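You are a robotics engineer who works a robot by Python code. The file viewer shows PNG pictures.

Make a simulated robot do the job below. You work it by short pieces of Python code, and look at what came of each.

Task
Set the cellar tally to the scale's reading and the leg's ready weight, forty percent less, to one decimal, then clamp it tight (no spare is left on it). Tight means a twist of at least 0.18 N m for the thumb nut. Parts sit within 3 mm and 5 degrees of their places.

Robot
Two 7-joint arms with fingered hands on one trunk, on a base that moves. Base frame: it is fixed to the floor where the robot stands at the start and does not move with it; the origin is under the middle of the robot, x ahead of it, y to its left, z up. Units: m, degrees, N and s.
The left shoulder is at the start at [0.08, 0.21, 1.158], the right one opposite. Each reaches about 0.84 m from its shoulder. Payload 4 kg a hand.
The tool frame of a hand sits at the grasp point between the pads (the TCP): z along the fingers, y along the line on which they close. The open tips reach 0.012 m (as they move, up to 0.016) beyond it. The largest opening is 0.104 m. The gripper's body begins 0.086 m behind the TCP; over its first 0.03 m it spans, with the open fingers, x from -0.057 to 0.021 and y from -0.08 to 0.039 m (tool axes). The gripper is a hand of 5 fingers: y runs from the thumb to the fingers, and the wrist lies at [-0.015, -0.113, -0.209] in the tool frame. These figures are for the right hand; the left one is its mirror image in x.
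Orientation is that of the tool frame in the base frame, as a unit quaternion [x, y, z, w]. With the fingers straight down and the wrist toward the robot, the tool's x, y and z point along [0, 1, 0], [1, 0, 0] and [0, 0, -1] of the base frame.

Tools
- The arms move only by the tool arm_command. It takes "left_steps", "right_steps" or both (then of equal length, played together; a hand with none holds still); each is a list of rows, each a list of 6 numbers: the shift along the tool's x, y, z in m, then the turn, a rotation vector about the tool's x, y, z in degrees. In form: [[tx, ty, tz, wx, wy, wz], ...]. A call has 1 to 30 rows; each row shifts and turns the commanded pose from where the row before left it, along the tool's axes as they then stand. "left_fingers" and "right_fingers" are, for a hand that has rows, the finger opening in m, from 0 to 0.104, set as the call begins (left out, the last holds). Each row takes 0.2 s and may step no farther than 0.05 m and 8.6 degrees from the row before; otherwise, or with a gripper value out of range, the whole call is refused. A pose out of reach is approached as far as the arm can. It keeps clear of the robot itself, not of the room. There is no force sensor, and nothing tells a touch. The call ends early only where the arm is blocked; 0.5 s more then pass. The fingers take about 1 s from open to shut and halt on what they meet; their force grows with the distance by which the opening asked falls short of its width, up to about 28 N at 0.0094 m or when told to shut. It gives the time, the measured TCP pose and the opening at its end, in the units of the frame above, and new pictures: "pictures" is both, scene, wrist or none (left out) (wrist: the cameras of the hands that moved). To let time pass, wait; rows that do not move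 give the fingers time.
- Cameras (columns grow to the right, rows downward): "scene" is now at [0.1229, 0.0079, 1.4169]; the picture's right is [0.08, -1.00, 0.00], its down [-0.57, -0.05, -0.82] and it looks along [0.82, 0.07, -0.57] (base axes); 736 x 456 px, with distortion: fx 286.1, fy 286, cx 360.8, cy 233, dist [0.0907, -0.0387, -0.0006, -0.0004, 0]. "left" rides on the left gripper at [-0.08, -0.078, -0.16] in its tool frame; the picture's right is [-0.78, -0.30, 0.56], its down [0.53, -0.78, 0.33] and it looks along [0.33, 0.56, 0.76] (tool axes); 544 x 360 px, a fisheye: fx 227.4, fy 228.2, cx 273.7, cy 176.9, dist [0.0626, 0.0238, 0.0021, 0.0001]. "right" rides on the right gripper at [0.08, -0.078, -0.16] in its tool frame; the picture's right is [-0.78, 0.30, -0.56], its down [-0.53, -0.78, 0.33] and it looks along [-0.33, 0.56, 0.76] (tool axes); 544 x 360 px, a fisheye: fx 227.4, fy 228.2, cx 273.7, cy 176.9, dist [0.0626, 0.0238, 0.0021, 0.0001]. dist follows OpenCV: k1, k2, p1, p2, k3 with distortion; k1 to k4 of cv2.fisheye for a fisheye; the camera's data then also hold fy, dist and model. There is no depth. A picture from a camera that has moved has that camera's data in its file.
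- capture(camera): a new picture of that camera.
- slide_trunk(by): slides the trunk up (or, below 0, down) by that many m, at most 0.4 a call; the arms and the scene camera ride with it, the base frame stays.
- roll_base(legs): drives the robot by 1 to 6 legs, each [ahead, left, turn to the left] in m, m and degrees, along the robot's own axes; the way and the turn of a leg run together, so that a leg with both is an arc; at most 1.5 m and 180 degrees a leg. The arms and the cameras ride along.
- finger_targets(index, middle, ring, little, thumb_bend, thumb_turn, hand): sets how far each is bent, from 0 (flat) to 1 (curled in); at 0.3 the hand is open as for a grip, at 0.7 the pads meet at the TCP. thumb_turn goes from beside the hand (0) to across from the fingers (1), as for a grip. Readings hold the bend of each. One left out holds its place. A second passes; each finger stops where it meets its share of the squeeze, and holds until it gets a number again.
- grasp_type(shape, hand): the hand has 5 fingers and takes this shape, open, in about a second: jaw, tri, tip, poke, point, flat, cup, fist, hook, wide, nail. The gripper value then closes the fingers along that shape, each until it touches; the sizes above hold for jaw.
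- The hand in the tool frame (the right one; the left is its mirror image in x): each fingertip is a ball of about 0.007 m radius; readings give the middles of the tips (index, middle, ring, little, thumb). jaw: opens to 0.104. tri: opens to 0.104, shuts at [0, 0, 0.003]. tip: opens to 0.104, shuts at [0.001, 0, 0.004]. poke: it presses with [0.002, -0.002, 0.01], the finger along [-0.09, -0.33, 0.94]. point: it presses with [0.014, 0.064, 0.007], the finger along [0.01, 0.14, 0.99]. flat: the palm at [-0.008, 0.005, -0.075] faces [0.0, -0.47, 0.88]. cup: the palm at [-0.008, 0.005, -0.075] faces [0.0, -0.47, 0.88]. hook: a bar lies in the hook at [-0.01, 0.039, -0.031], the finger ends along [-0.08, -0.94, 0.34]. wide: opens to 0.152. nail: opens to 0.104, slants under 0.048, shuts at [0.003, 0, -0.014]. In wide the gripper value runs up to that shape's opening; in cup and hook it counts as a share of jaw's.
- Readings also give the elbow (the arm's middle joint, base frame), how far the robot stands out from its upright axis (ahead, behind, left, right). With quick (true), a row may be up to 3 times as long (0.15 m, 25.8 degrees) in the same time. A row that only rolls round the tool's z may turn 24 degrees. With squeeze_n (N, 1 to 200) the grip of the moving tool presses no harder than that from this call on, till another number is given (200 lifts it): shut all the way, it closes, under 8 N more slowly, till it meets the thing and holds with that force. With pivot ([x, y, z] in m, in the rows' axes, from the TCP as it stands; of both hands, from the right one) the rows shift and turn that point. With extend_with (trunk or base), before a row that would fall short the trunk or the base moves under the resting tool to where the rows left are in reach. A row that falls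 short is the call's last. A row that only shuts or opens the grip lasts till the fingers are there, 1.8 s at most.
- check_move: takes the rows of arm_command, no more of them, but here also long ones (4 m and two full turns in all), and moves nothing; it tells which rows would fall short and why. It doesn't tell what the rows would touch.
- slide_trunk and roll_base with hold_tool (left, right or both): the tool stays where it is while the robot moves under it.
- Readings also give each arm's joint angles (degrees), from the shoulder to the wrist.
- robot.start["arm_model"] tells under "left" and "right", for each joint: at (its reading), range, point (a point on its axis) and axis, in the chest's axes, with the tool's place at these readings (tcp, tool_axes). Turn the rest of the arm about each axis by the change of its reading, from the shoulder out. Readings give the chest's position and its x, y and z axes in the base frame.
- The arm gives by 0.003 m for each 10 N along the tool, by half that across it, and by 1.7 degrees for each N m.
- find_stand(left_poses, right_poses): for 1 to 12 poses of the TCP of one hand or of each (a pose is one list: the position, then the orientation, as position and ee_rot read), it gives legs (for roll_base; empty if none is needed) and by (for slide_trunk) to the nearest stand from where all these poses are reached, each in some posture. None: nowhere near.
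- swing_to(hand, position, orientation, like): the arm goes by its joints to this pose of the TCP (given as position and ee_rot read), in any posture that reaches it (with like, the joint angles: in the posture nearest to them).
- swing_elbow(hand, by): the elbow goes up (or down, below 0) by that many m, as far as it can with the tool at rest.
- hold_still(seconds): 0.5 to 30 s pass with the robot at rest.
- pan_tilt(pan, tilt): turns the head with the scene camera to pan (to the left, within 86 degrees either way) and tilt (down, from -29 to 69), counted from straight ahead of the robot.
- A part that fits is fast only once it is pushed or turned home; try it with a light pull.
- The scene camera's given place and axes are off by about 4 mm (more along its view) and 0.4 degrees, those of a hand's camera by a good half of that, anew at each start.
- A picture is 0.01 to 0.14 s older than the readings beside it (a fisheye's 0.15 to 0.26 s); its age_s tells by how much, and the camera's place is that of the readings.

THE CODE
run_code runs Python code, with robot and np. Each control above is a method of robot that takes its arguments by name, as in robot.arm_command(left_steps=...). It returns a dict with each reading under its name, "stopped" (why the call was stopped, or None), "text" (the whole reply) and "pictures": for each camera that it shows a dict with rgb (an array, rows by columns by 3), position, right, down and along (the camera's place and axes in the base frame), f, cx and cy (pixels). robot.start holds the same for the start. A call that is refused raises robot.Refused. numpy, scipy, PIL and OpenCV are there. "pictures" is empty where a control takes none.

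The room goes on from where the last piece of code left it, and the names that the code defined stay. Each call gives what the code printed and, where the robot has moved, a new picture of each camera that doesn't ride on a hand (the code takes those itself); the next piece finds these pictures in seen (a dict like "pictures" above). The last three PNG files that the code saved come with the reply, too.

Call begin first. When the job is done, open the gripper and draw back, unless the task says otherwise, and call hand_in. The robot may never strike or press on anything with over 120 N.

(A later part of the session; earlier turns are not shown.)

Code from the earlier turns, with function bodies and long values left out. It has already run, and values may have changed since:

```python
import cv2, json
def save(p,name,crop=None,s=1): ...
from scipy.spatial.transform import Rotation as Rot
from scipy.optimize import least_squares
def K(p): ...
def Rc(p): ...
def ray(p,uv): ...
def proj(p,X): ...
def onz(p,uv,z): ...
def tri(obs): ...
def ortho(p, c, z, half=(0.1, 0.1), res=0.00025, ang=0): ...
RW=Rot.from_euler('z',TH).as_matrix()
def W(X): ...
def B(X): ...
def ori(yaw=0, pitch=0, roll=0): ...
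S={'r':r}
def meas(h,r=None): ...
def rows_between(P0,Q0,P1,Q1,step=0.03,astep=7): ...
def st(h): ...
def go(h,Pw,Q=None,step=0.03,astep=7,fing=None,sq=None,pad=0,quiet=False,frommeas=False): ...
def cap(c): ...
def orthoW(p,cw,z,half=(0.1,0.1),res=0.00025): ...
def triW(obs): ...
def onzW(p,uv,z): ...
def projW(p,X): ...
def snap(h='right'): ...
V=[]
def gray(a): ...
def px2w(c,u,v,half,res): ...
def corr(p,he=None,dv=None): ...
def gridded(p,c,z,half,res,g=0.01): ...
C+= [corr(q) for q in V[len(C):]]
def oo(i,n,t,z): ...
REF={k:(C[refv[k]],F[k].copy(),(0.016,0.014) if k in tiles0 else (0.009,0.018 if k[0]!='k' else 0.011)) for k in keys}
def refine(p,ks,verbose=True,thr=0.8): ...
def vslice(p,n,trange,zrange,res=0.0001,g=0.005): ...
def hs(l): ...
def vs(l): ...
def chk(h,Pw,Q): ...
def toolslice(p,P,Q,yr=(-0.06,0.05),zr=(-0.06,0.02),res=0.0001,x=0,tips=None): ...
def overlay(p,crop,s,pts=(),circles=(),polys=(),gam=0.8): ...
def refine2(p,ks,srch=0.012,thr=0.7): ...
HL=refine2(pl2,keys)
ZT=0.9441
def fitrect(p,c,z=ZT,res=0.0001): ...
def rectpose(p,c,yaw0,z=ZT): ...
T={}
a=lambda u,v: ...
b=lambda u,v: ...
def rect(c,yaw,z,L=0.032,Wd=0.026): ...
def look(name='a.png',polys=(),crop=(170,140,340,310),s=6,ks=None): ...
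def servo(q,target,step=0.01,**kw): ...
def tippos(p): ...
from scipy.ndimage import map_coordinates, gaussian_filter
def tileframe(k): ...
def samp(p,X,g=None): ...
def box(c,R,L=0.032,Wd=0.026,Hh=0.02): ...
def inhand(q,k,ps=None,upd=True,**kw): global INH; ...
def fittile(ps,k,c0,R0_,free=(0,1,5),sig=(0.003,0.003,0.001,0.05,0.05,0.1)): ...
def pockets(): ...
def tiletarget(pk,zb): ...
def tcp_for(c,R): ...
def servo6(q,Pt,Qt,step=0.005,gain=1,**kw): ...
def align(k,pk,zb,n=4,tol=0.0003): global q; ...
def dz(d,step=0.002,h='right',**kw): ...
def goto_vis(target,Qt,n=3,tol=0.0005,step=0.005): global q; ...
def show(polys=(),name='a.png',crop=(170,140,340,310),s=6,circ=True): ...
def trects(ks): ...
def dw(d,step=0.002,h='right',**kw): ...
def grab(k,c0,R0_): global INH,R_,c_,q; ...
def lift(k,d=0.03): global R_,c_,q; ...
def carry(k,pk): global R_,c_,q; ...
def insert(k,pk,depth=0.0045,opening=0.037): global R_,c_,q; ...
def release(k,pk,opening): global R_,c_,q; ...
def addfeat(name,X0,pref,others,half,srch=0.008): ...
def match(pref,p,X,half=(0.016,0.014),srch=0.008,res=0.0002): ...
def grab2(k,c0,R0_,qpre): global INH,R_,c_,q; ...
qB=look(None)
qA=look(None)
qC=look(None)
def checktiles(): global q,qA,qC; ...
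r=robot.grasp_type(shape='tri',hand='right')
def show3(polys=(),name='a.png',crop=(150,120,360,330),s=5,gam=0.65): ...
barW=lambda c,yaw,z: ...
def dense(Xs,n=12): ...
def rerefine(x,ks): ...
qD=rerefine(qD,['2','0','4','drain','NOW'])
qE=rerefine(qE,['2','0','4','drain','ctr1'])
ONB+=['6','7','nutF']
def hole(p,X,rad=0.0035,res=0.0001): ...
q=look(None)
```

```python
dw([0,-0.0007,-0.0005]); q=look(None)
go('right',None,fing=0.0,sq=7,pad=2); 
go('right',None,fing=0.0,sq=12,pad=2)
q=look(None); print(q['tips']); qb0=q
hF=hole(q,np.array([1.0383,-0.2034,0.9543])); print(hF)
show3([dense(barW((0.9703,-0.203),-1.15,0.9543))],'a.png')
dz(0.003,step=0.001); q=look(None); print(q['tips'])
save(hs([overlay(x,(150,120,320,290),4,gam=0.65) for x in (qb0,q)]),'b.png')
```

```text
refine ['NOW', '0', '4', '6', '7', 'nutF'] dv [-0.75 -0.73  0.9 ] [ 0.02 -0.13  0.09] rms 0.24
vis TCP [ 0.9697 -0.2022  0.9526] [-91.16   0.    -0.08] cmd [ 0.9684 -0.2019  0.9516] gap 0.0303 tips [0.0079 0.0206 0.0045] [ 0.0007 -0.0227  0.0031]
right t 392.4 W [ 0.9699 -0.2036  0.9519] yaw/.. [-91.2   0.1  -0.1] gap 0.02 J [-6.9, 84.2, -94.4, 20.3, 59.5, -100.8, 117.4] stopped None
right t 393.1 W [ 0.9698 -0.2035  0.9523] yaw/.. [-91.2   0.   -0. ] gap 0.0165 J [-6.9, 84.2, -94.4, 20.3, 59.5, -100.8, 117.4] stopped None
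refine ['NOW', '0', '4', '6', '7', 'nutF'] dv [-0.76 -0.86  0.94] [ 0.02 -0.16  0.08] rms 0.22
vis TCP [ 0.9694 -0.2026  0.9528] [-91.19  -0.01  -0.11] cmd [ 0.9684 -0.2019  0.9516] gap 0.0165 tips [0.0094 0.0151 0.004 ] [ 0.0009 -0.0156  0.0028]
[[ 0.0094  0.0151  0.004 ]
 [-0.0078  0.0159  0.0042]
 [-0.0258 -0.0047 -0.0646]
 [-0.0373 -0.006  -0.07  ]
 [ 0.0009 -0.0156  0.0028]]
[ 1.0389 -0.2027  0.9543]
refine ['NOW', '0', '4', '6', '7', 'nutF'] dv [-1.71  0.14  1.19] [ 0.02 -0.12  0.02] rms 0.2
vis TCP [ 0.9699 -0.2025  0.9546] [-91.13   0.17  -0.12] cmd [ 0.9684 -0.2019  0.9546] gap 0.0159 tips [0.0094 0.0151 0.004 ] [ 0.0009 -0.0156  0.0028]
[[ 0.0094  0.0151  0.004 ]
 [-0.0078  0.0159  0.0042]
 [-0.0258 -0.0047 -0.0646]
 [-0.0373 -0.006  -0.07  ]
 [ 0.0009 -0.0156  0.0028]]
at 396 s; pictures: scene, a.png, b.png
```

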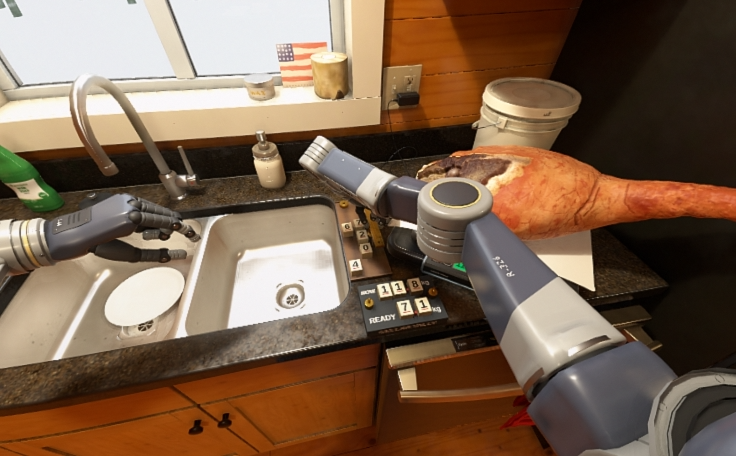

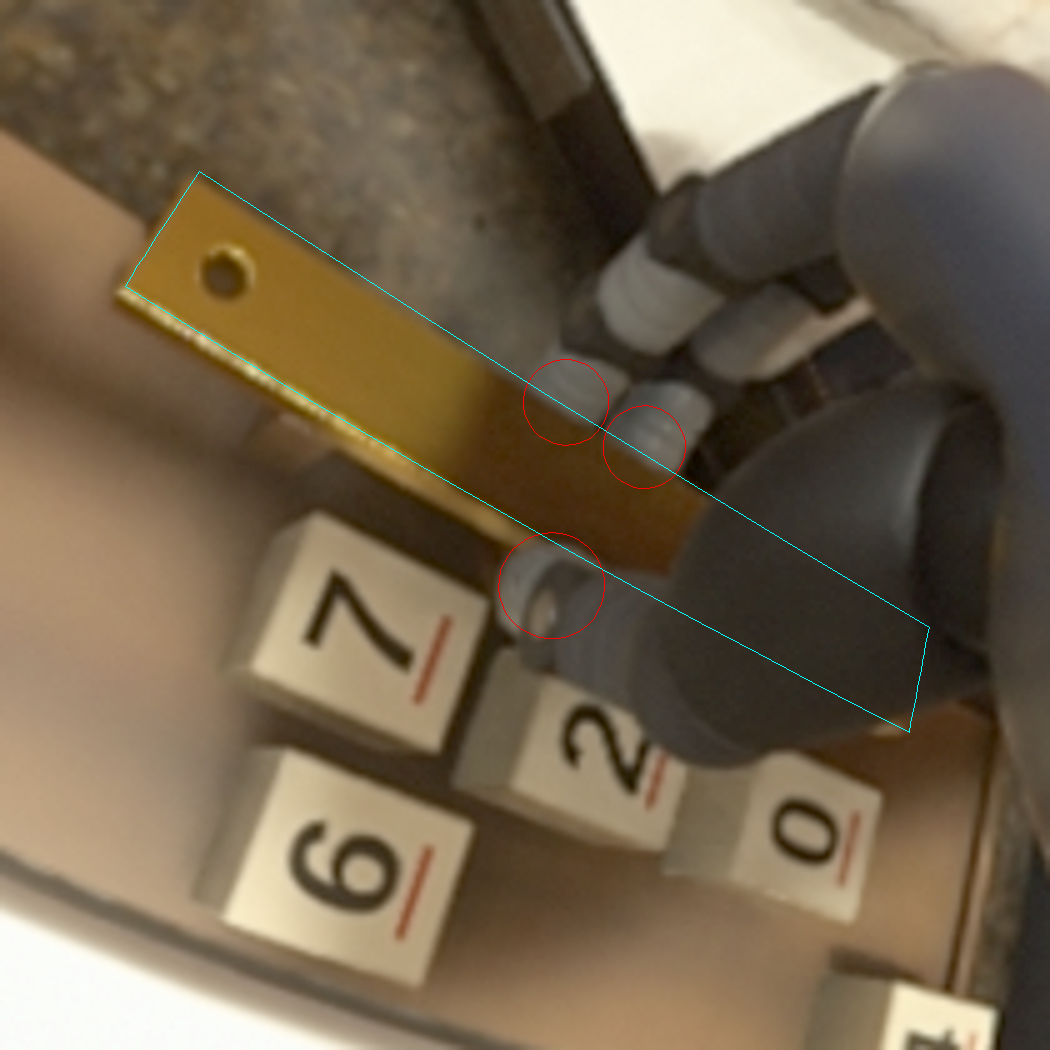

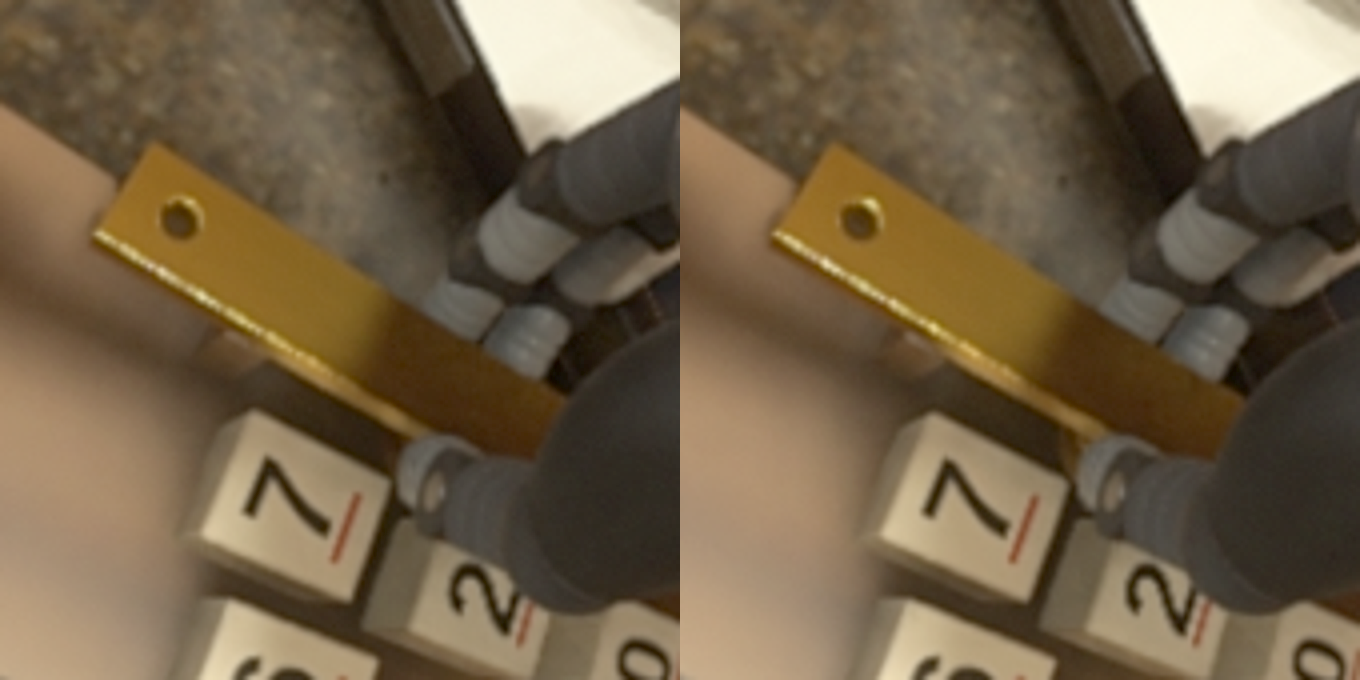

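```python
dz(0.008,step=0.002); q1=look(None)
dz(0.04,step=0.005); q=look(None); print(q['tips'])
save(hs([overlay(x,(150,120,320,290),3,gam=0.65) for x in (qb0,q1,q)]),'b.png')
```

```text
refine ['NOW', '0', '4', '6', '7', 'nutF'] dv [-0.83 -0.87  0.59] [ 0.01 -0.04 -0.01] rms 0.18
vis TCP [ 0.9706 -0.2024  0.9633] [-91.1    0.16  -0.11] cmd [ 0.9684 -0.2019  0.9626] gap 0.0159 tips [0.0094 0.0151 0.004 ] [ 0.0009 -0.0156  0.0028]
refine ['2', '0', '4', '6', '7', 'nutF'] dv [-0.28 -0.97  1.29] [ 0.01 -0.07 -0.01] rms 0.19
vis TCP [ 0.9706 -0.2023  1.0029] [-91.16   0.16  -0.05] cmd [ 0.9684 -0.2019  1.0026] gap 0.0159 tips [0.0094 0.0151 0.004 ] [ 0.0009 -0.0156  0.0028]
[[ 0.0094  0.0151  0.004 ]
 [-0.0078  0.0159  0.0042]
 [-0.0258 -0.0047 -0.0646]
 [-0.0373 -0.006  -0.07  ]
 [ 0.0009 -0.0156  0.0028]]
at 405 s; pictures: scene, b.png
```

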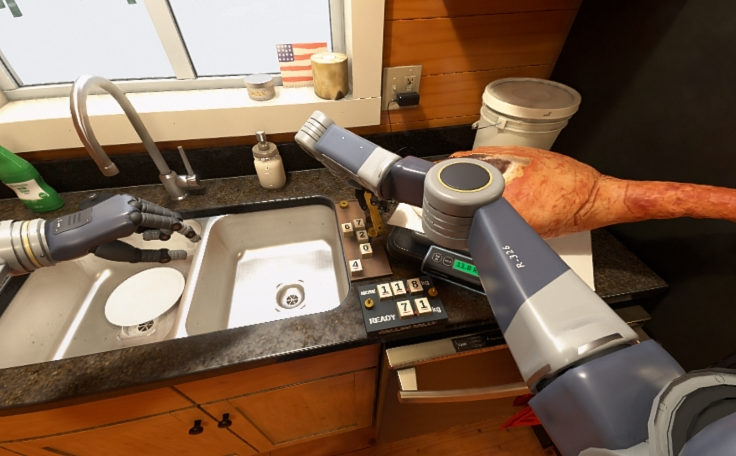

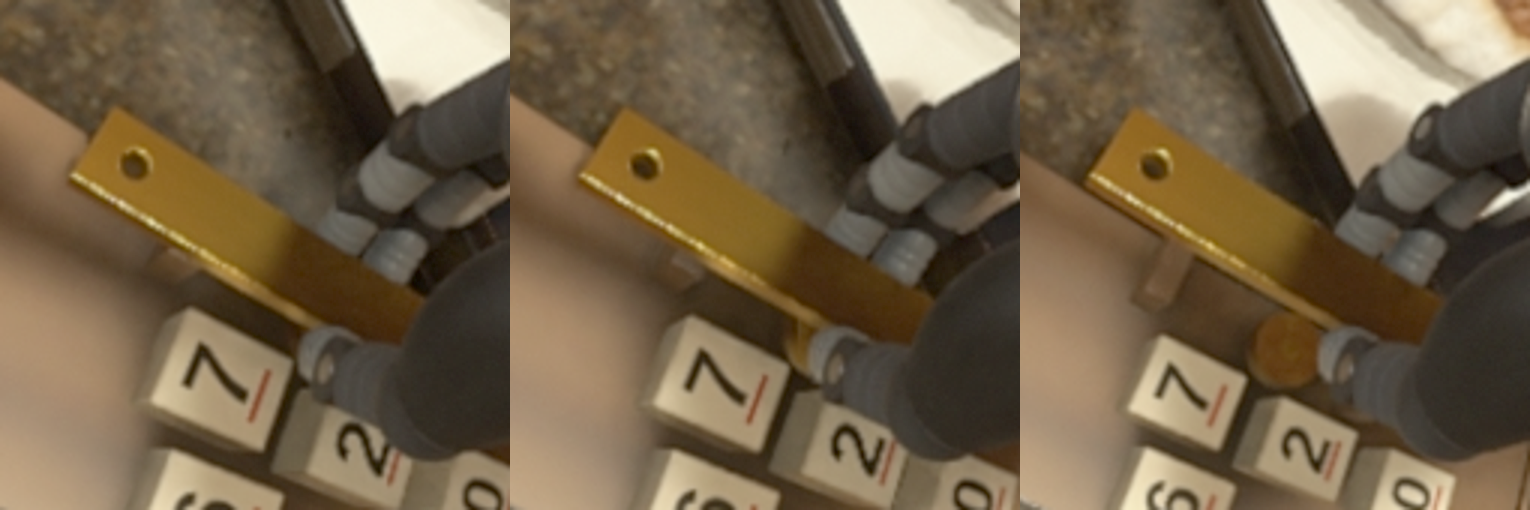

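```python
go('right',[0.87,-0.20,1.005],ori(-80),step=0.012,astep=3,quiet=True)
go('right',[0.80,-0.205,1.005],ori(-1),step=0.012,astep=4,quiet=True)
go('right',[0.7447,-0.2078,0.995],ori(-1),step=0.01,pad=1)
q=look(None); print(q['tips'])
show3([],'a.png',crop=(130,120,400,340),s=4)
chk('left',[0.87,-0.05,1.02],ori(-80,-50,0))
```

```text
right t 413.9 W [ 0.7462 -0.2081  0.994 ] yaw/.. [-1.4 -0.3  0. ] gap 0.0159 J [51.8, 100.8, -101.2, 126.7, 53.3, -68.7, 87.6] stopped None
refine ['READY', 'drain', 'P4', '2', '0', '4', '6', '7', 'nutF'] dv [0.98 0.04 0.86] [ 0.07  0.01 -0.11] rms 0.12
vis TCP [ 0.7466 -0.2078  0.9937] [-1.42 -0.07 -0.01] cmd [ 0.7447 -0.2078  0.995 ] gap 0.0159 tips [0.0094 0.0151 0.004 ] [ 0.0009 -0.0156  0.0028]
[[ 0.0094  0.0151  0.004 ]
 [-0.0078  0.0159  0.0042]
 [-0.0258 -0.0047 -0.0646]
 [-0.0373 -0.006  -0.07  ]
 [ 0.0009 -0.0156  0.0028]]
every row is in reach
left fingertips at the last pose, as now bent (base frame): [[0.861, 0.159, 1.03], [0.848, 0.21, 1.047], [0.859, 0.224, 1.05], [0.866, 0.234, 1.053], [0.852, 0.18, 1.004]]
at 414 s; pictures: scene, a.png
```

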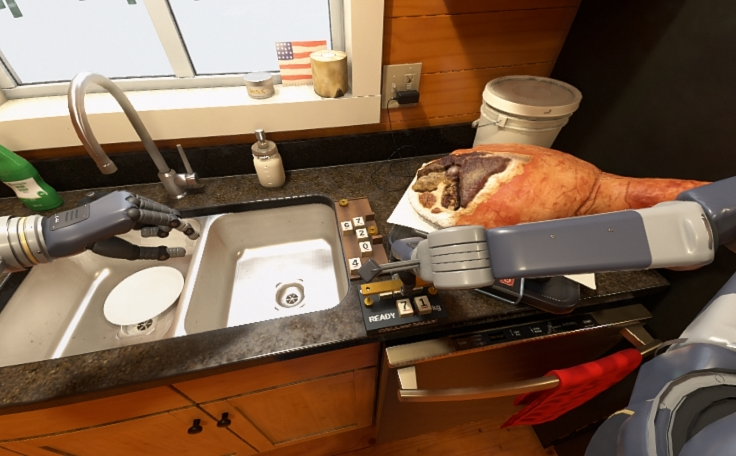

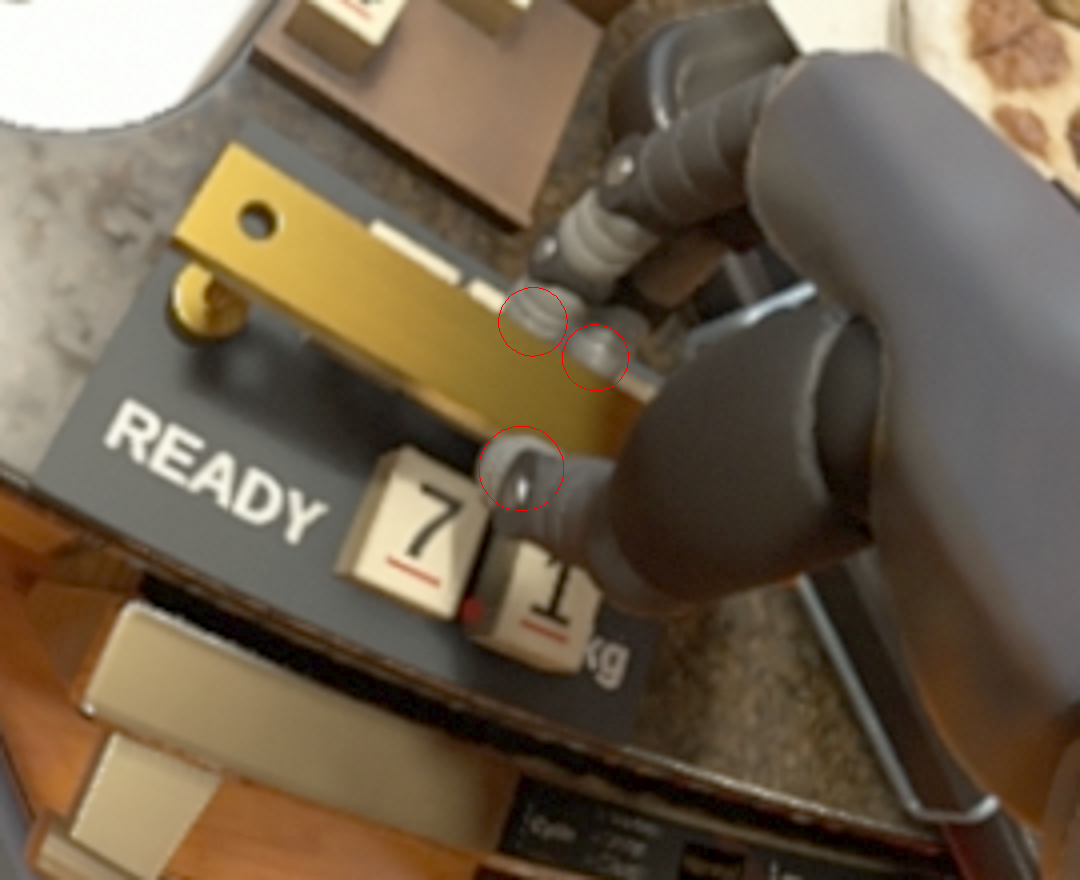

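```python
go('left',[0.83,0.0,1.06],ori(-85,-45,0),quiet=True)
go('left',[0.825,-0.10,1.03],ori(-88,-45,0),step=0.02,pad=1)
def lookL(ks=None,thr=0.7):
    p=snap('left'); pp=corr(p,HL); pp['P'],pp['Q']=p['P'],p['Q']
    dv=np.zeros(6); ks=ks or ONB
    for it in range(2):
        c=corr(pp,np.zeros(6),dv); ob=[]
        for k in ks:
            pref,X0,half=REF[k]; uv=projW(c,X0)[0]
            if not(12<uv[0]<532 and 12<uv[1]<348): continue
            X,mx=match(pref,c,X0,half,srch=0.008)
            if mx>thr: ob.append((k,X0,projW(c,X)[0]))
        f=lambda d:np.r_[np.ravel((projW(corr(pp,np.zeros(6),d),[o[1] for o in ob])-np.array([o[2] for o in ob]))/0.15),d[:3]/0.002,d[3:]/0.004]
        s=least_squares(f,dv,loss='soft_l1',x_scale=0.001); dv=s.x
    print('L',[o[0] for o in ob],W(dv[:3])*1000,np.degrees(dv[3:]),np.sqrt(np.mean((s.fun[:-6]*.15)**2)).round(2))
    return corr(pp,np.zeros(6),dv)
ql=lookL(); save(ql,'a.png',s=2.5)
```

```text
left t 418.6 W [ 0.8261 -0.1004  1.0282] yaw/.. [-88.4  -1.6 -44.7] gap 0.0207 J [28.8, 48.6, -58.2, 75.9, 114.2, -62.1, -70.9] stopped None
L ['NOW', 'READY', 'P1', 'P4', 'P5', '2', '0', '4', '6', '7'] [-0.1034 -0.132  -1.4154] [0.083  0.0209 0.2152] 0.06
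at 419 s; pictures: scene, a.png
```

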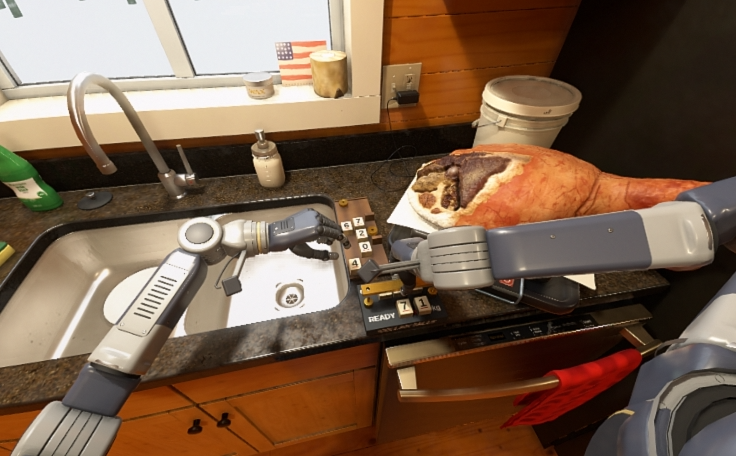

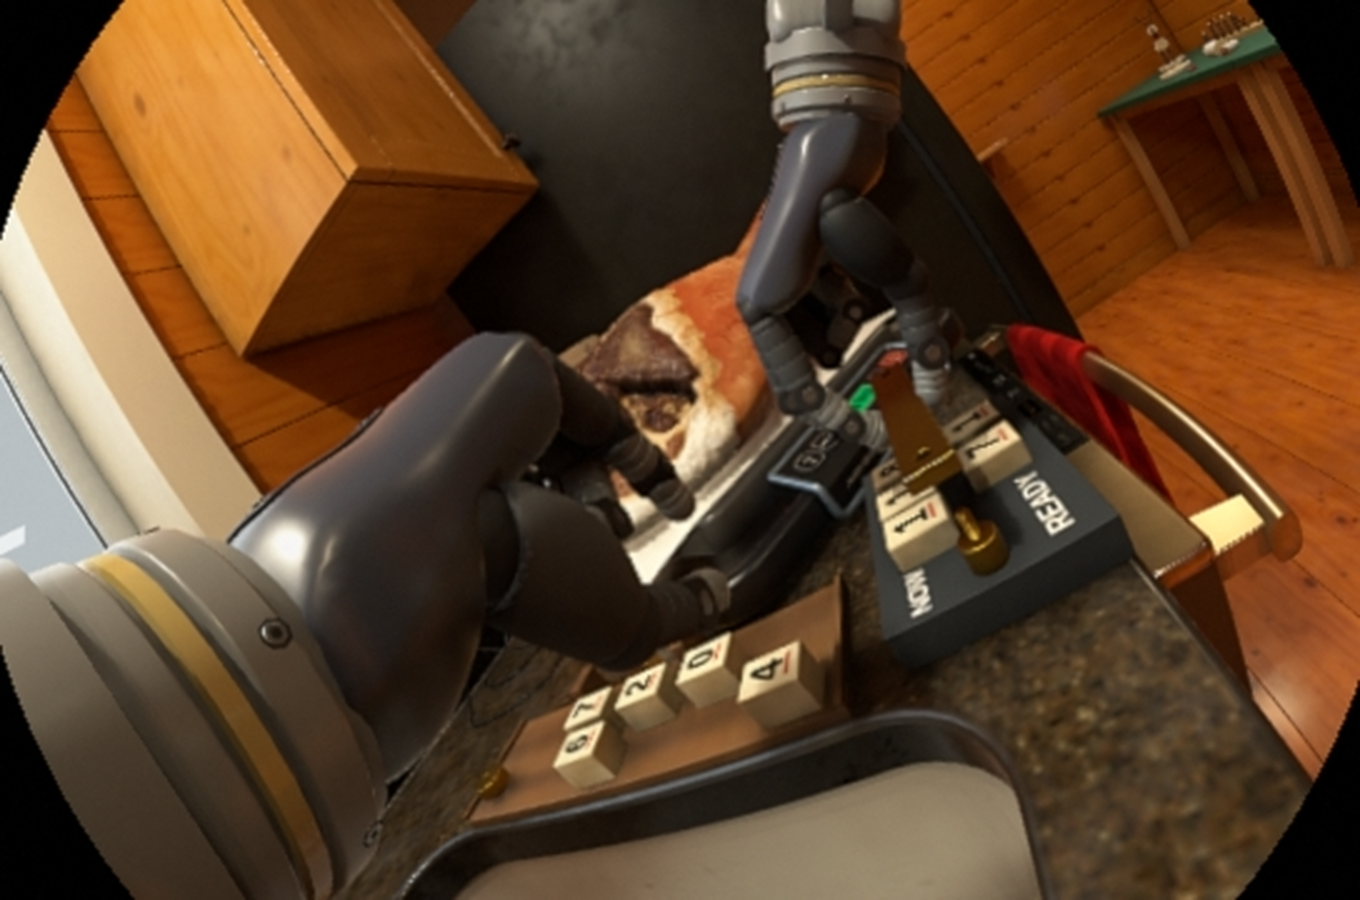

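```python
# bar frame: x along the bar toward the visible (left) hole, y across, z up, origin at the top-face middle
def seg(a,b,n): 
    a=np.array(a,float);b=np.array(b,float); P=np.linspace(a,b,n); return P,np.tile((b-a)/np.linalg.norm(b-a),(n,1))
def circ(c,r_,n=24,a0=0,a1=360):
    a=np.radians(np.linspace(a0,a1,n,endpoint=False)); return np.array(c)+r_*np.c_[np.cos(a),np.sin(a),0*a],np.c_[-np.sin(a),np.cos(a),0*a]
def cat(*l): return np.vstack([x[0] for x in l]),np.vstack([x[1] for x in l])
def edgefit(items,c0,R0_,free,sig,rng=(3,2,1.5),verbose=True):
    free=list(free); x=np.zeros(6)
    pose=lambda x:(c0+B(x[:3]),R0_@Rot.from_rotvec(x[3:]).as_matrix())
    ims=[cv2.GaussianBlur(np.sqrt(p['rgb'].astype(np.float32)),(0,0),0.5) for p,_ in items]
    for rg in rng:
        c,R=pose(x); ob=[]
        for (p,(P,Tg)),im in zip(items,ims):
            u=proj(p,c+P@R.T); t=proj(p,c+(P+1e-4*Tg)@R.T)-u; t/=np.linalg.norm(t,axis=1)[:,None]; nrm=np.c_[-t[:,1],t[:,0]]
            s=np.arange(-rg-0.5,rg+0.51,0.125); U=u[:,None]+s[None,:,None]*nrm[:,None]
            v=np.stack([map_coordinates(im[...,k],[U[...,1],U[...,0]],order=3) for k in range(3)],-1)
            g=np.linalg.norm(v[:,8:]-v[:,:-8],axis=-1); j=g.argmax(1); ss=s[4:-4][j]
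            ok=(j>0)&(j<g.shape[1]-1)&(g.max(1)>0.5)
            ob.append((p,P[ok],(u+ss[:,None]*nrm)[ok],nrm[ok]))
        def f(z):
            y=np.zeros(6);y[free]=z;c,R=pose(y)
            return np.r_[np.concatenate([((proj(p,c+P@R.T)-U)*N).sum(1)/0.3 for p,P,U,N in ob]),y/np.array(sig)]
        s_=least_squares(f,x[free],loss='cauchy',x_scale=np.array([.001]*3+[.01]*3)[free]); x[free]=s_.x
    if verbose: print('edgefit n',[len(o[1]) for o in ob],'med px',np.median(abs(s_.fun[:-6]*0.3)).round(2),'d',(x[:3]*1000).round(2),np.degrees(x[3:]).round(2))
    return pose(x)
MR=cat(seg([0.077,-0.011,0],[0.02,-0.011,0],30),seg([0.08,-0.009,0],[0.08,0.009,0],14),seg([0.077,0.011,0],[0.02,0.011,0],20),circ([0.068,0,0],0.0033))
def barpolys(c,R):
    t=np.array([[0.08,0.011,0],[0.08,-0.011,0],[-0.08,-0.011,0],[-0.08,0.011,0]])
    return [c+dense(t)@R.T,c+circ([0.068,0,0],0.0033)[0]@R.T,c+circ([-0.068,0,0],0.0033)[0]@R.T,c+np.array([[0.08,0.011,0],[0.08,-0.011,0],[0.08,-0.011,-0.008],[0.08,0.011,-0.008]])@R.T]
def barinfo(c,R): print('holes(bottom) L',W(c+R@[0.068,0,-0.008]),'R',W(c+R@[-0.068,0,-0.008]),'ypr',Rot.from_matrix(RW.T@R).as_euler('ZYX',degrees=True).round(2))
cb,Rb=edgefit([(qb0,MR)],B([0.9707,-0.2022,0.9543]),RW@Rot.from_euler('z',-0.6,degrees=True).as_matrix(),(0,1,5),(.003,.003,.001,.03,.03,.03)); barinfo(cb,Rb)
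P,Q=tippos(qb0); INB=(Q.T@(cb-P),Q.T@Rb); print(INB)
q=look(None); P,Q=tippos(q); cb,Rb=P+Q@INB[0],Q@INB[1]; barinfo(cb,Rb)
save(hs([overlay(q,(160,135,290,250),6,polys=barpolys(cb,Rb),gam=0.7),overlay(ql,(335,130,425,240),7,polys=barpolys(cb,Rb),gam=0.55)]),'a.png')
```

```text
edgefit n [83] med px 0.23 d [0.22 0.32 0.  ] [ 0.    0.   -0.23]
holes(bottom) L [ 1.0389 -0.2029  0.9463] R [ 0.9029 -0.2009  0.9463] ypr [-0.83  0.    0.  ]
(array([ 0.0015, -0.0008, -0.0015]), array([[ 1.    , -0.0062,  0.0002],
       [-0.0062, -1.    ,  0.002 ],
       [ 0.0002, -0.002 , -1.    ]]))
refine ['READY', 'drain', 'P4', '2', '0', '4', '6', '7', 'nutF'] dv [-0.02 -1.23 -0.13] [ 0.01  0.04 -0.03] rms 0.11
vis TCP [ 0.7467 -0.2085  0.9936] [-1.43 -0.06  0.08] cmd [ 0.7447 -0.2078  0.995 ] gap 0.0159 tips [0.0094 0.0151 0.004 ] [ 0.0009 -0.0156  0.0028]
holes(bottom) L [ 0.7472 -0.139   0.9872] R [ 0.7447 -0.2749  0.9871] ypr [88.93 -0.07  0.06]
at 420 s; pictures: scene, a.png
```

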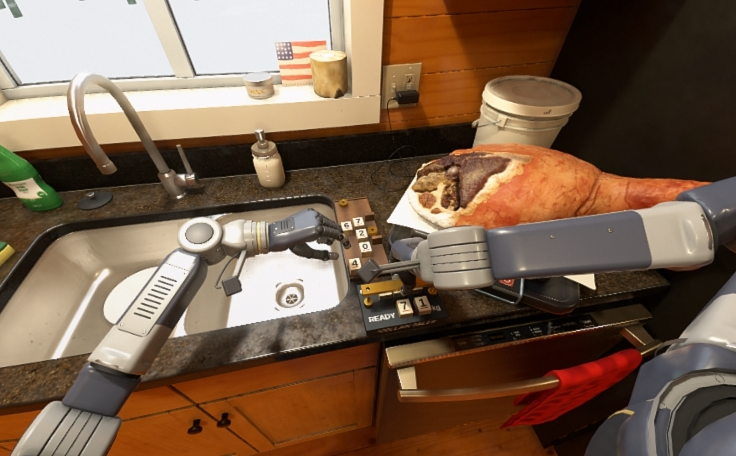

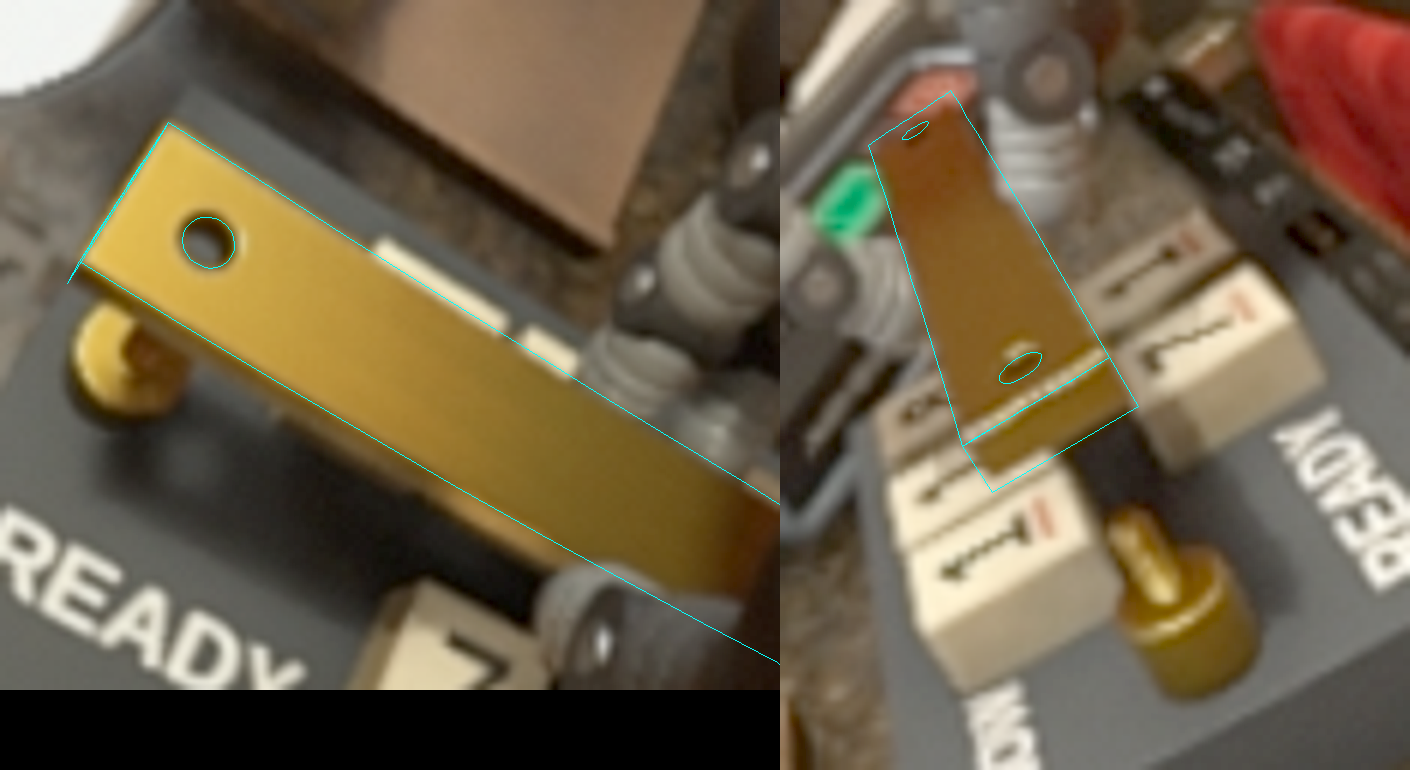

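```python
MP=circ([0,0,0],0.009,36)
cL,_=edgefit([(x,MP) for x in (C[0],C[3],qA,C[1],C[10],C[11],qC)],B([0.7458,-0.14,0.952]),np.eye(3),(0,1,2),(.003,)*3+(1,)*3,rng=(1.5,1))
cR,_=edgefit([(x,MP) for x in (C[0],C[3],qA,C[11],qC,qB)],B([0.7436,-0.2756,0.952]),np.eye(3),(0,1,2),(.003,)*3+(1,)*3,rng=(1.5,1))
print(W(cL),W(cR),np.linalg.norm(cL-cR),np.degrees(np.arctan2(*(W(cL-cR)[[1,0]]))))
ML=cat(seg([0.077,-0.011,0],[0.02,-0.011,0],14),seg([0.077,0.011,0],[0.02,0.011,0],14),seg([0.08,-0.009,-0.008],[0.08,0.009,-0.008],16),seg([-0.08,-0.009,0],[-0.08,0.009,0],12),seg([-0.077,-0.011,0],[-0.03,-0.011,0],10),seg([-0.077,0.011,0],[-0.03,0.011,0],10))
def barfit():
    global cb,Rb,INB,ql
    ql=lookL(); P,Q=tippos(q)
    cb,Rb=edgefit([(q,MR),(ql,ML)],P+Q@INB[0],Q@INB[1],range(6),(.002,.002,.002,.02,.03,.03)); barinfo(cb,Rb)
    INB=(Q.T@(cb-P),Q.T@Rb)
    posts=[cL+circ([0,0,0.0145],0.0027)[0],cR+circ([0,0,0.0145],0.0027)[0]]
    save(hs([overlay(q,(160,135,290,250),6,polys=barpolys(cb,Rb)+posts,gam=0.7),overlay(ql,(335,130,425,240),7,polys=barpolys(cb,Rb)+posts,gam=0.55)]),'a.png')
barfit()
```

```text
edgefit n [36, 36, 36, 36, 33, 34, 34] med px 0.25 d [ 0.32 -0.06 -0.43] [0. 0. 0.]
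edgefit n [36, 32, 33, 32, 34, 32] med px 0.2 d [-0.19  0.18 -0.13] [0. 0. 0.]
[ 0.7461 -0.1401  0.9516] [ 0.7434 -0.2754  0.9519] 0.13538612718175846 88.8570070538531
L ['NOW', 'READY', 'P1', 'P4', 'P5', '2', '0', '4', '6', '7'] [-0.1108 -0.0965 -1.4011] [0.0885 0.0277 0.2047] 0.06
edgefit n [88, 68] med px 0.26 d [ 0.03  0.12 -0.65] [ 1.37 -1.03  0.24]
holes(bottom) L [ 0.7468 -0.1387  0.9878] R [ 0.7448 -0.2747  0.9852] ypr [89.15 -1.1   1.43]
at 420 s; pictures: scene, a.png
```

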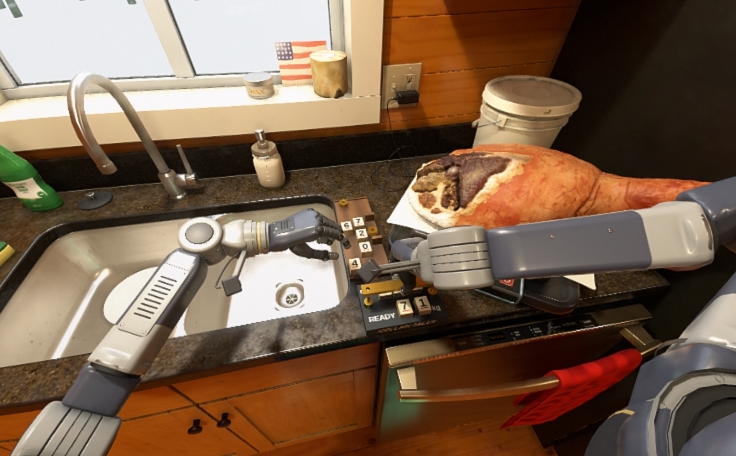

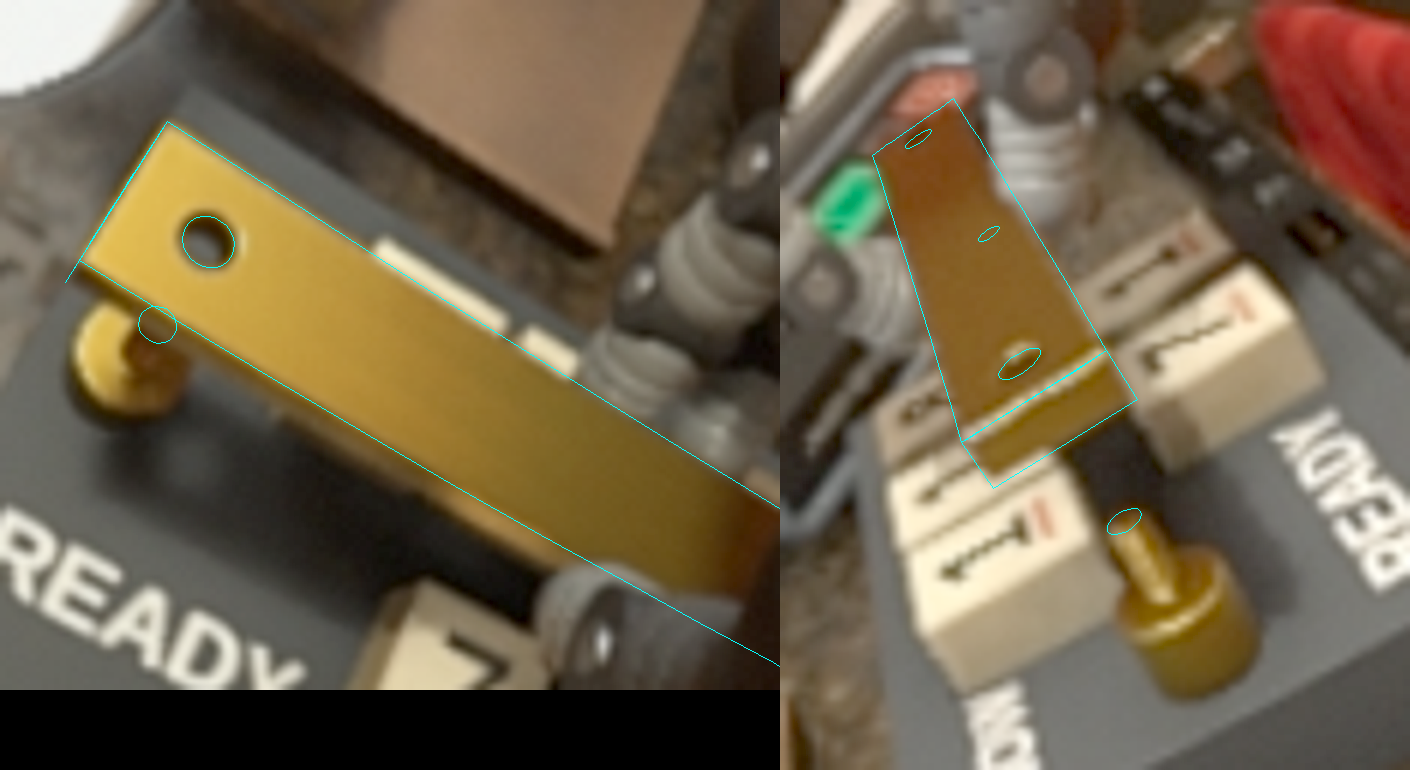

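```python
CB=np.array([0.74475,-0.20775]); YB=89.0
def bartarget(zb):
    R=RW@Rot.from_euler('z',YB,degrees=True).as_matrix(); c=B([CB[0],CB[1],zb+0.008])
    Q=R@INB[1].T; return c-Q@INB[0],Q
def baralign(zb,n=4):
    global q
    for i in range(n):
        Pt,Qt=bartarget(zb); P,Q=tippos(q); e=W(Pt-P); ea=np.degrees(W(Rot.from_matrix(Qt@Q.T).as_rotvec()))
        print('err mm',(e*1000).round(2),ea.round(2))
        if np.abs(e[:2]).max()<0.0003 and abs(e[2])<0.0008 and abs(ea[2])<0.2 and abs(ea[0])<0.5: break
        servo6(q,Pt,Qt,step=0.004,gain=1 if i==0 else 0.8); q=look(None)
baralign(0.975,1); barfit(); baralign(0.9695); barfit()
```

```text
err mm [ -1.19  -0.92 -11.44] [-1.12 -1.41 -0.17]
refine ['READY', 'drain', 'P4', '2', '0', '4', '6', '7'] dv [-0.29  0.44 -0.19] [ 0.04  0.01 -0.07] rms 0.05
vis TCP [ 0.7452 -0.2093  0.9821] [-1.39 -1.28 -1.01] cmd [ 0.7435 -0.2087  0.9836] gap 0.0159 tips [0.0094 0.0151 0.004 ] [ 0.0009 -0.0156  0.0028]
L ['NOW', 'READY', 'P4', '2', '0', '4', '6', '7'] [-0.1208 -0.1741 -1.4091] [0.1318 0.0288 0.2   ] 0.06
edgefit n [81, 66] med px 0.25 d [ 0.06 -0.1  -0.11] [0.55 0.04 0.11]
holes(bottom) L [ 0.7452 -0.1397  0.9748] R [ 0.7436 -0.2757  0.9748] ypr [89.32  0.    0.74]
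err mm [ 0.23 -0.02 -5.32] [-0.01 -0.74 -0.32]
refine ['READY', 'drain', '2', '0', '4', '6', '7'] dv [-0.4  -0.74  0.33] [ 0.03  0.02 -0.05] rms 0.06
vis TCP [ 0.7463 -0.2091  0.9768] [-1.9  -2.05 -1.13] cmd [ 0.7437 -0.2087  0.9782] gap 0.0159 tips [0.0094 0.0151 0.004 ] [ 0.0009 -0.0156  0.0028]
err mm [-0.93 -0.17  0.01] [0.1  0.04 0.17]
refine ['READY', 'drain', '2', '0', '4', '6', '7'] dv [-0.31 -1.19 -1.03] [-0.    0.04 -0.03] rms 0.04
vis TCP [ 0.7454 -0.2092  0.9768] [-1.93 -1.98 -1.1 ] cmd [ 0.743  -0.2089  0.9783] gap 0.0159 tips [0.0094 0.0151 0.004 ] [ 0.0009 -0.0156  0.0028]
err mm [ 0.02 -0.14  0.02] [ 0.07 -0.03  0.2 ]
L ['NOW', 'READY', 'P4', '2', '0', '4', '6', '7'] [-0.107  -0.1185 -1.3708] [0.148  0.0357 0.1928] 0.05
edgefit n [87, 59] med px 0.25 d [ 0.18 -0.16  0.2 ] [ 0.7  -0.05  0.84]
holes(bottom) L [ 0.7452 -0.1398  0.9697] R [ 0.7444 -0.2758  0.9697] ypr [89.65  0.02  0.74]
at 426 s; pictures: scene, a.png
```

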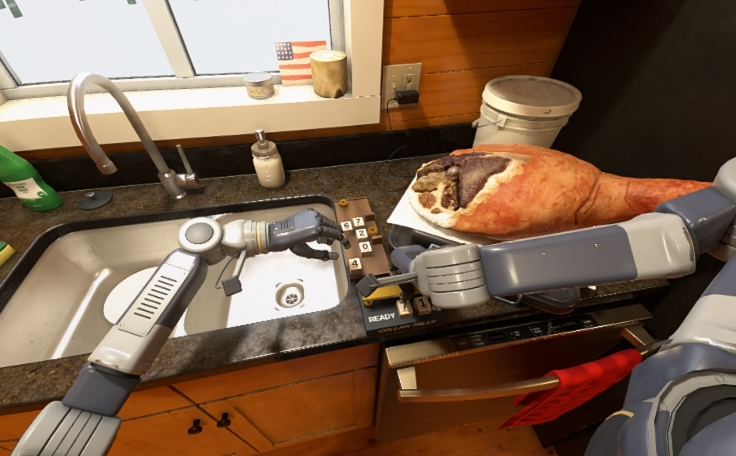

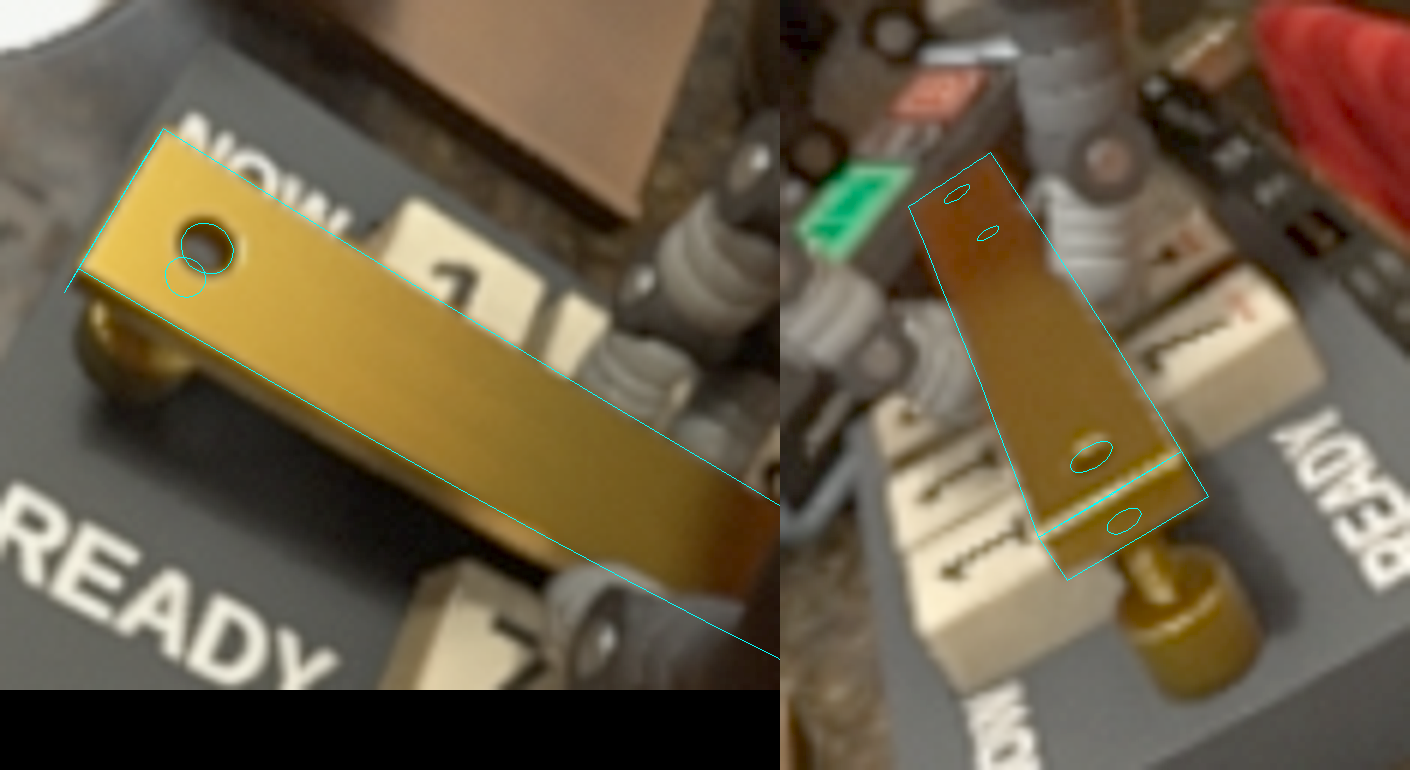

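```python
def barfit(free=(0,1,2,4,5)):
    global cb,Rb,INB,ql
    ql=lookL(); P,Q=tippos(q); R1=Q@INB[1]
    e=Rot.from_matrix(RW.T@R1).as_euler('ZYX',degrees=True); R1=RW@Rot.from_euler('ZYX',[e[0],e[1],0],degrees=True).as_matrix()
    cb,Rb=edgefit([(q,MR),(ql,ML)],P+Q@INB[0],R1,free,(.002,.002,.002,.02,.03,.03)); barinfo(cb,Rb)
    INB=(Q.T@(cb-P),Q.T@Rb)
    posts=[cL+circ([0,0,0.0145],0.0027)[0],cR+circ([0,0,0.0145],0.0027)[0]]
    save(hs([overlay(q,(160,135,290,250),6,polys=barpolys(cb,Rb)+posts,gam=0.7),overlay(ql,(335,130,425,240),7,polys=barpolys(cb,Rb)+posts,gam=0.55)]),'a.png')
def holeerr():
    return W(cb+Rb@[0.068,0,-0.008])[:2]-np.array([0.7459,-0.1398]),W(cb+Rb@[-0.068,0,-0.008])[:2]-np.array([0.7435,-0.2757])
q=look(None); barfit()
for i in range(3):
    eL,eR=holeerr(); print('hole err',eL*1000,eR*1000)
    if max(np.linalg.norm(eL),np.linalg.norm(eR))<0.0005: break
    Pt,Qt=bartarget(0.9692); servo6(q,Pt,Qt,gain=0.8); q=look(None); barfit()
print(holeerr())
```

```text
refine ['READY', 'drain', '2', '0', '4', '6', '7'] dv [-0.32 -1.19 -1.03] [-0.    0.04 -0.04] rms 0.04
vis TCP [ 0.7454 -0.2092  0.9768] [-1.93 -1.98 -1.1 ] cmd [ 0.743  -0.2089  0.9783] gap 0.0165 tips [0.0094 0.0151 0.004 ] [ 0.0011 -0.0156  0.0027]
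L ['NOW', 'READY', 'P4', '2', '0', '4', '6', '7'] [-0.108  -0.0453 -1.283 ] [0.1598 0.0526 0.1614] 0.05
edgefit n [85, 68] med px 0.23 d [ 0.24  0.36 -0.93] [ 0.    0.06 -1.54]
holes(bottom) L [ 0.7474 -0.1395  0.9687] R [ 0.7429 -0.2754  0.9689] ypr [88.11  0.08 -0.  ]
hole err [1.5348 0.3387] [-0.5593  0.3131]
refine ['READY', 'drain', '2', '0', '4', '6', '7'] dv [-0.41 -0.46 -0.1 ] [ 0.02  0.04 -0.04] rms 0.05
vis TCP [ 0.7449 -0.209   0.9772] [-0.89 -2.1  -0.57] cmd [ 0.7427 -0.2091  0.9786] gap 0.0164 tips [0.0094 0.0151 0.004 ] [-0.0002 -0.0163  0.0025]
L ['NOW', 'READY', '2', '0', '4', '6', '7'] [-0.0888  0.1349 -1.3034] [0.0741 0.0492 0.1443] 0.05
edgefit n [86, 62] med px 0.24 d [-0.11 -0.18  0.22] [ 0.   -0.12  0.54]
holes(bottom) L [ 0.7449 -0.1394  0.9701] R [ 0.7441 -0.2754  0.9688] ypr [89.69 -0.53 -0.  ]
hole err [-1.0258  0.4283] [0.6326 0.3361]
refine ['READY', 'drain', '2', '0', '4', '6', '7'] dv [-0.75 -0.16  0.12] [ 0.06  0.01 -0.14] rms 0.06
vis TCP [ 0.745  -0.2096  0.9772] [-1.42 -2.37 -1.15] cmd [ 0.7428 -0.2094  0.9784] gap 0.0164 tips [0.0094 0.0151 0.004 ] [-0.0002 -0.0163  0.0025]
L ['NOW', 'READY', 'P4', '2', '0', '4', '6', '7'] [-0.1305 -0.1277 -1.3514] [0.1413 0.0349 0.1867] 0.05
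edgefit n [85, 58] med px 0.22 d [-0.42 -0.02  0.8 ] [ 0.    0.91 -0.43]
holes(bottom) L [ 0.7458 -0.1402  0.9691] R [ 0.7428 -0.2762  0.9713] ypr [88.73  0.94 -0.  ]
hole err [-0.1435 -0.4187] [-0.7469 -0.4672]
refine ['READY', 'drain', '2', '0', '4', '6', '7'] dv [-0.03 -0.85 -0.13] [ 0.03  0.04 -0.04] rms 0.06
vis TCP [ 0.7454 -0.209   0.9763] [-1.4  -2.13 -0.27] cmd [ 0.7432 -0.2091  0.9776] gap 0.016 tips [0.0094 0.0151 0.004 ] [-0.0009 -0.0161  0.0029]
L ['NOW', 'READY', '2', '0', '4', '6', '7'] [-0.0898  0.1144 -1.2986] [0.0791 0.0559 0.1364] 0.05
edgefit n [88, 70] med px 0.25 d [ 0.31 -0.59  0.19] [ 0.   -0.7   2.85]
holes(bottom) L [ 0.743  -0.14    0.9703] R [ 0.7468 -0.2759  0.9688] ypr [91.6  -0.63 -0.01]
(array([-0.0029, -0.0002]), array([ 0.0033, -0.0002]))
at 431 s; pictures: scene, a.png
```

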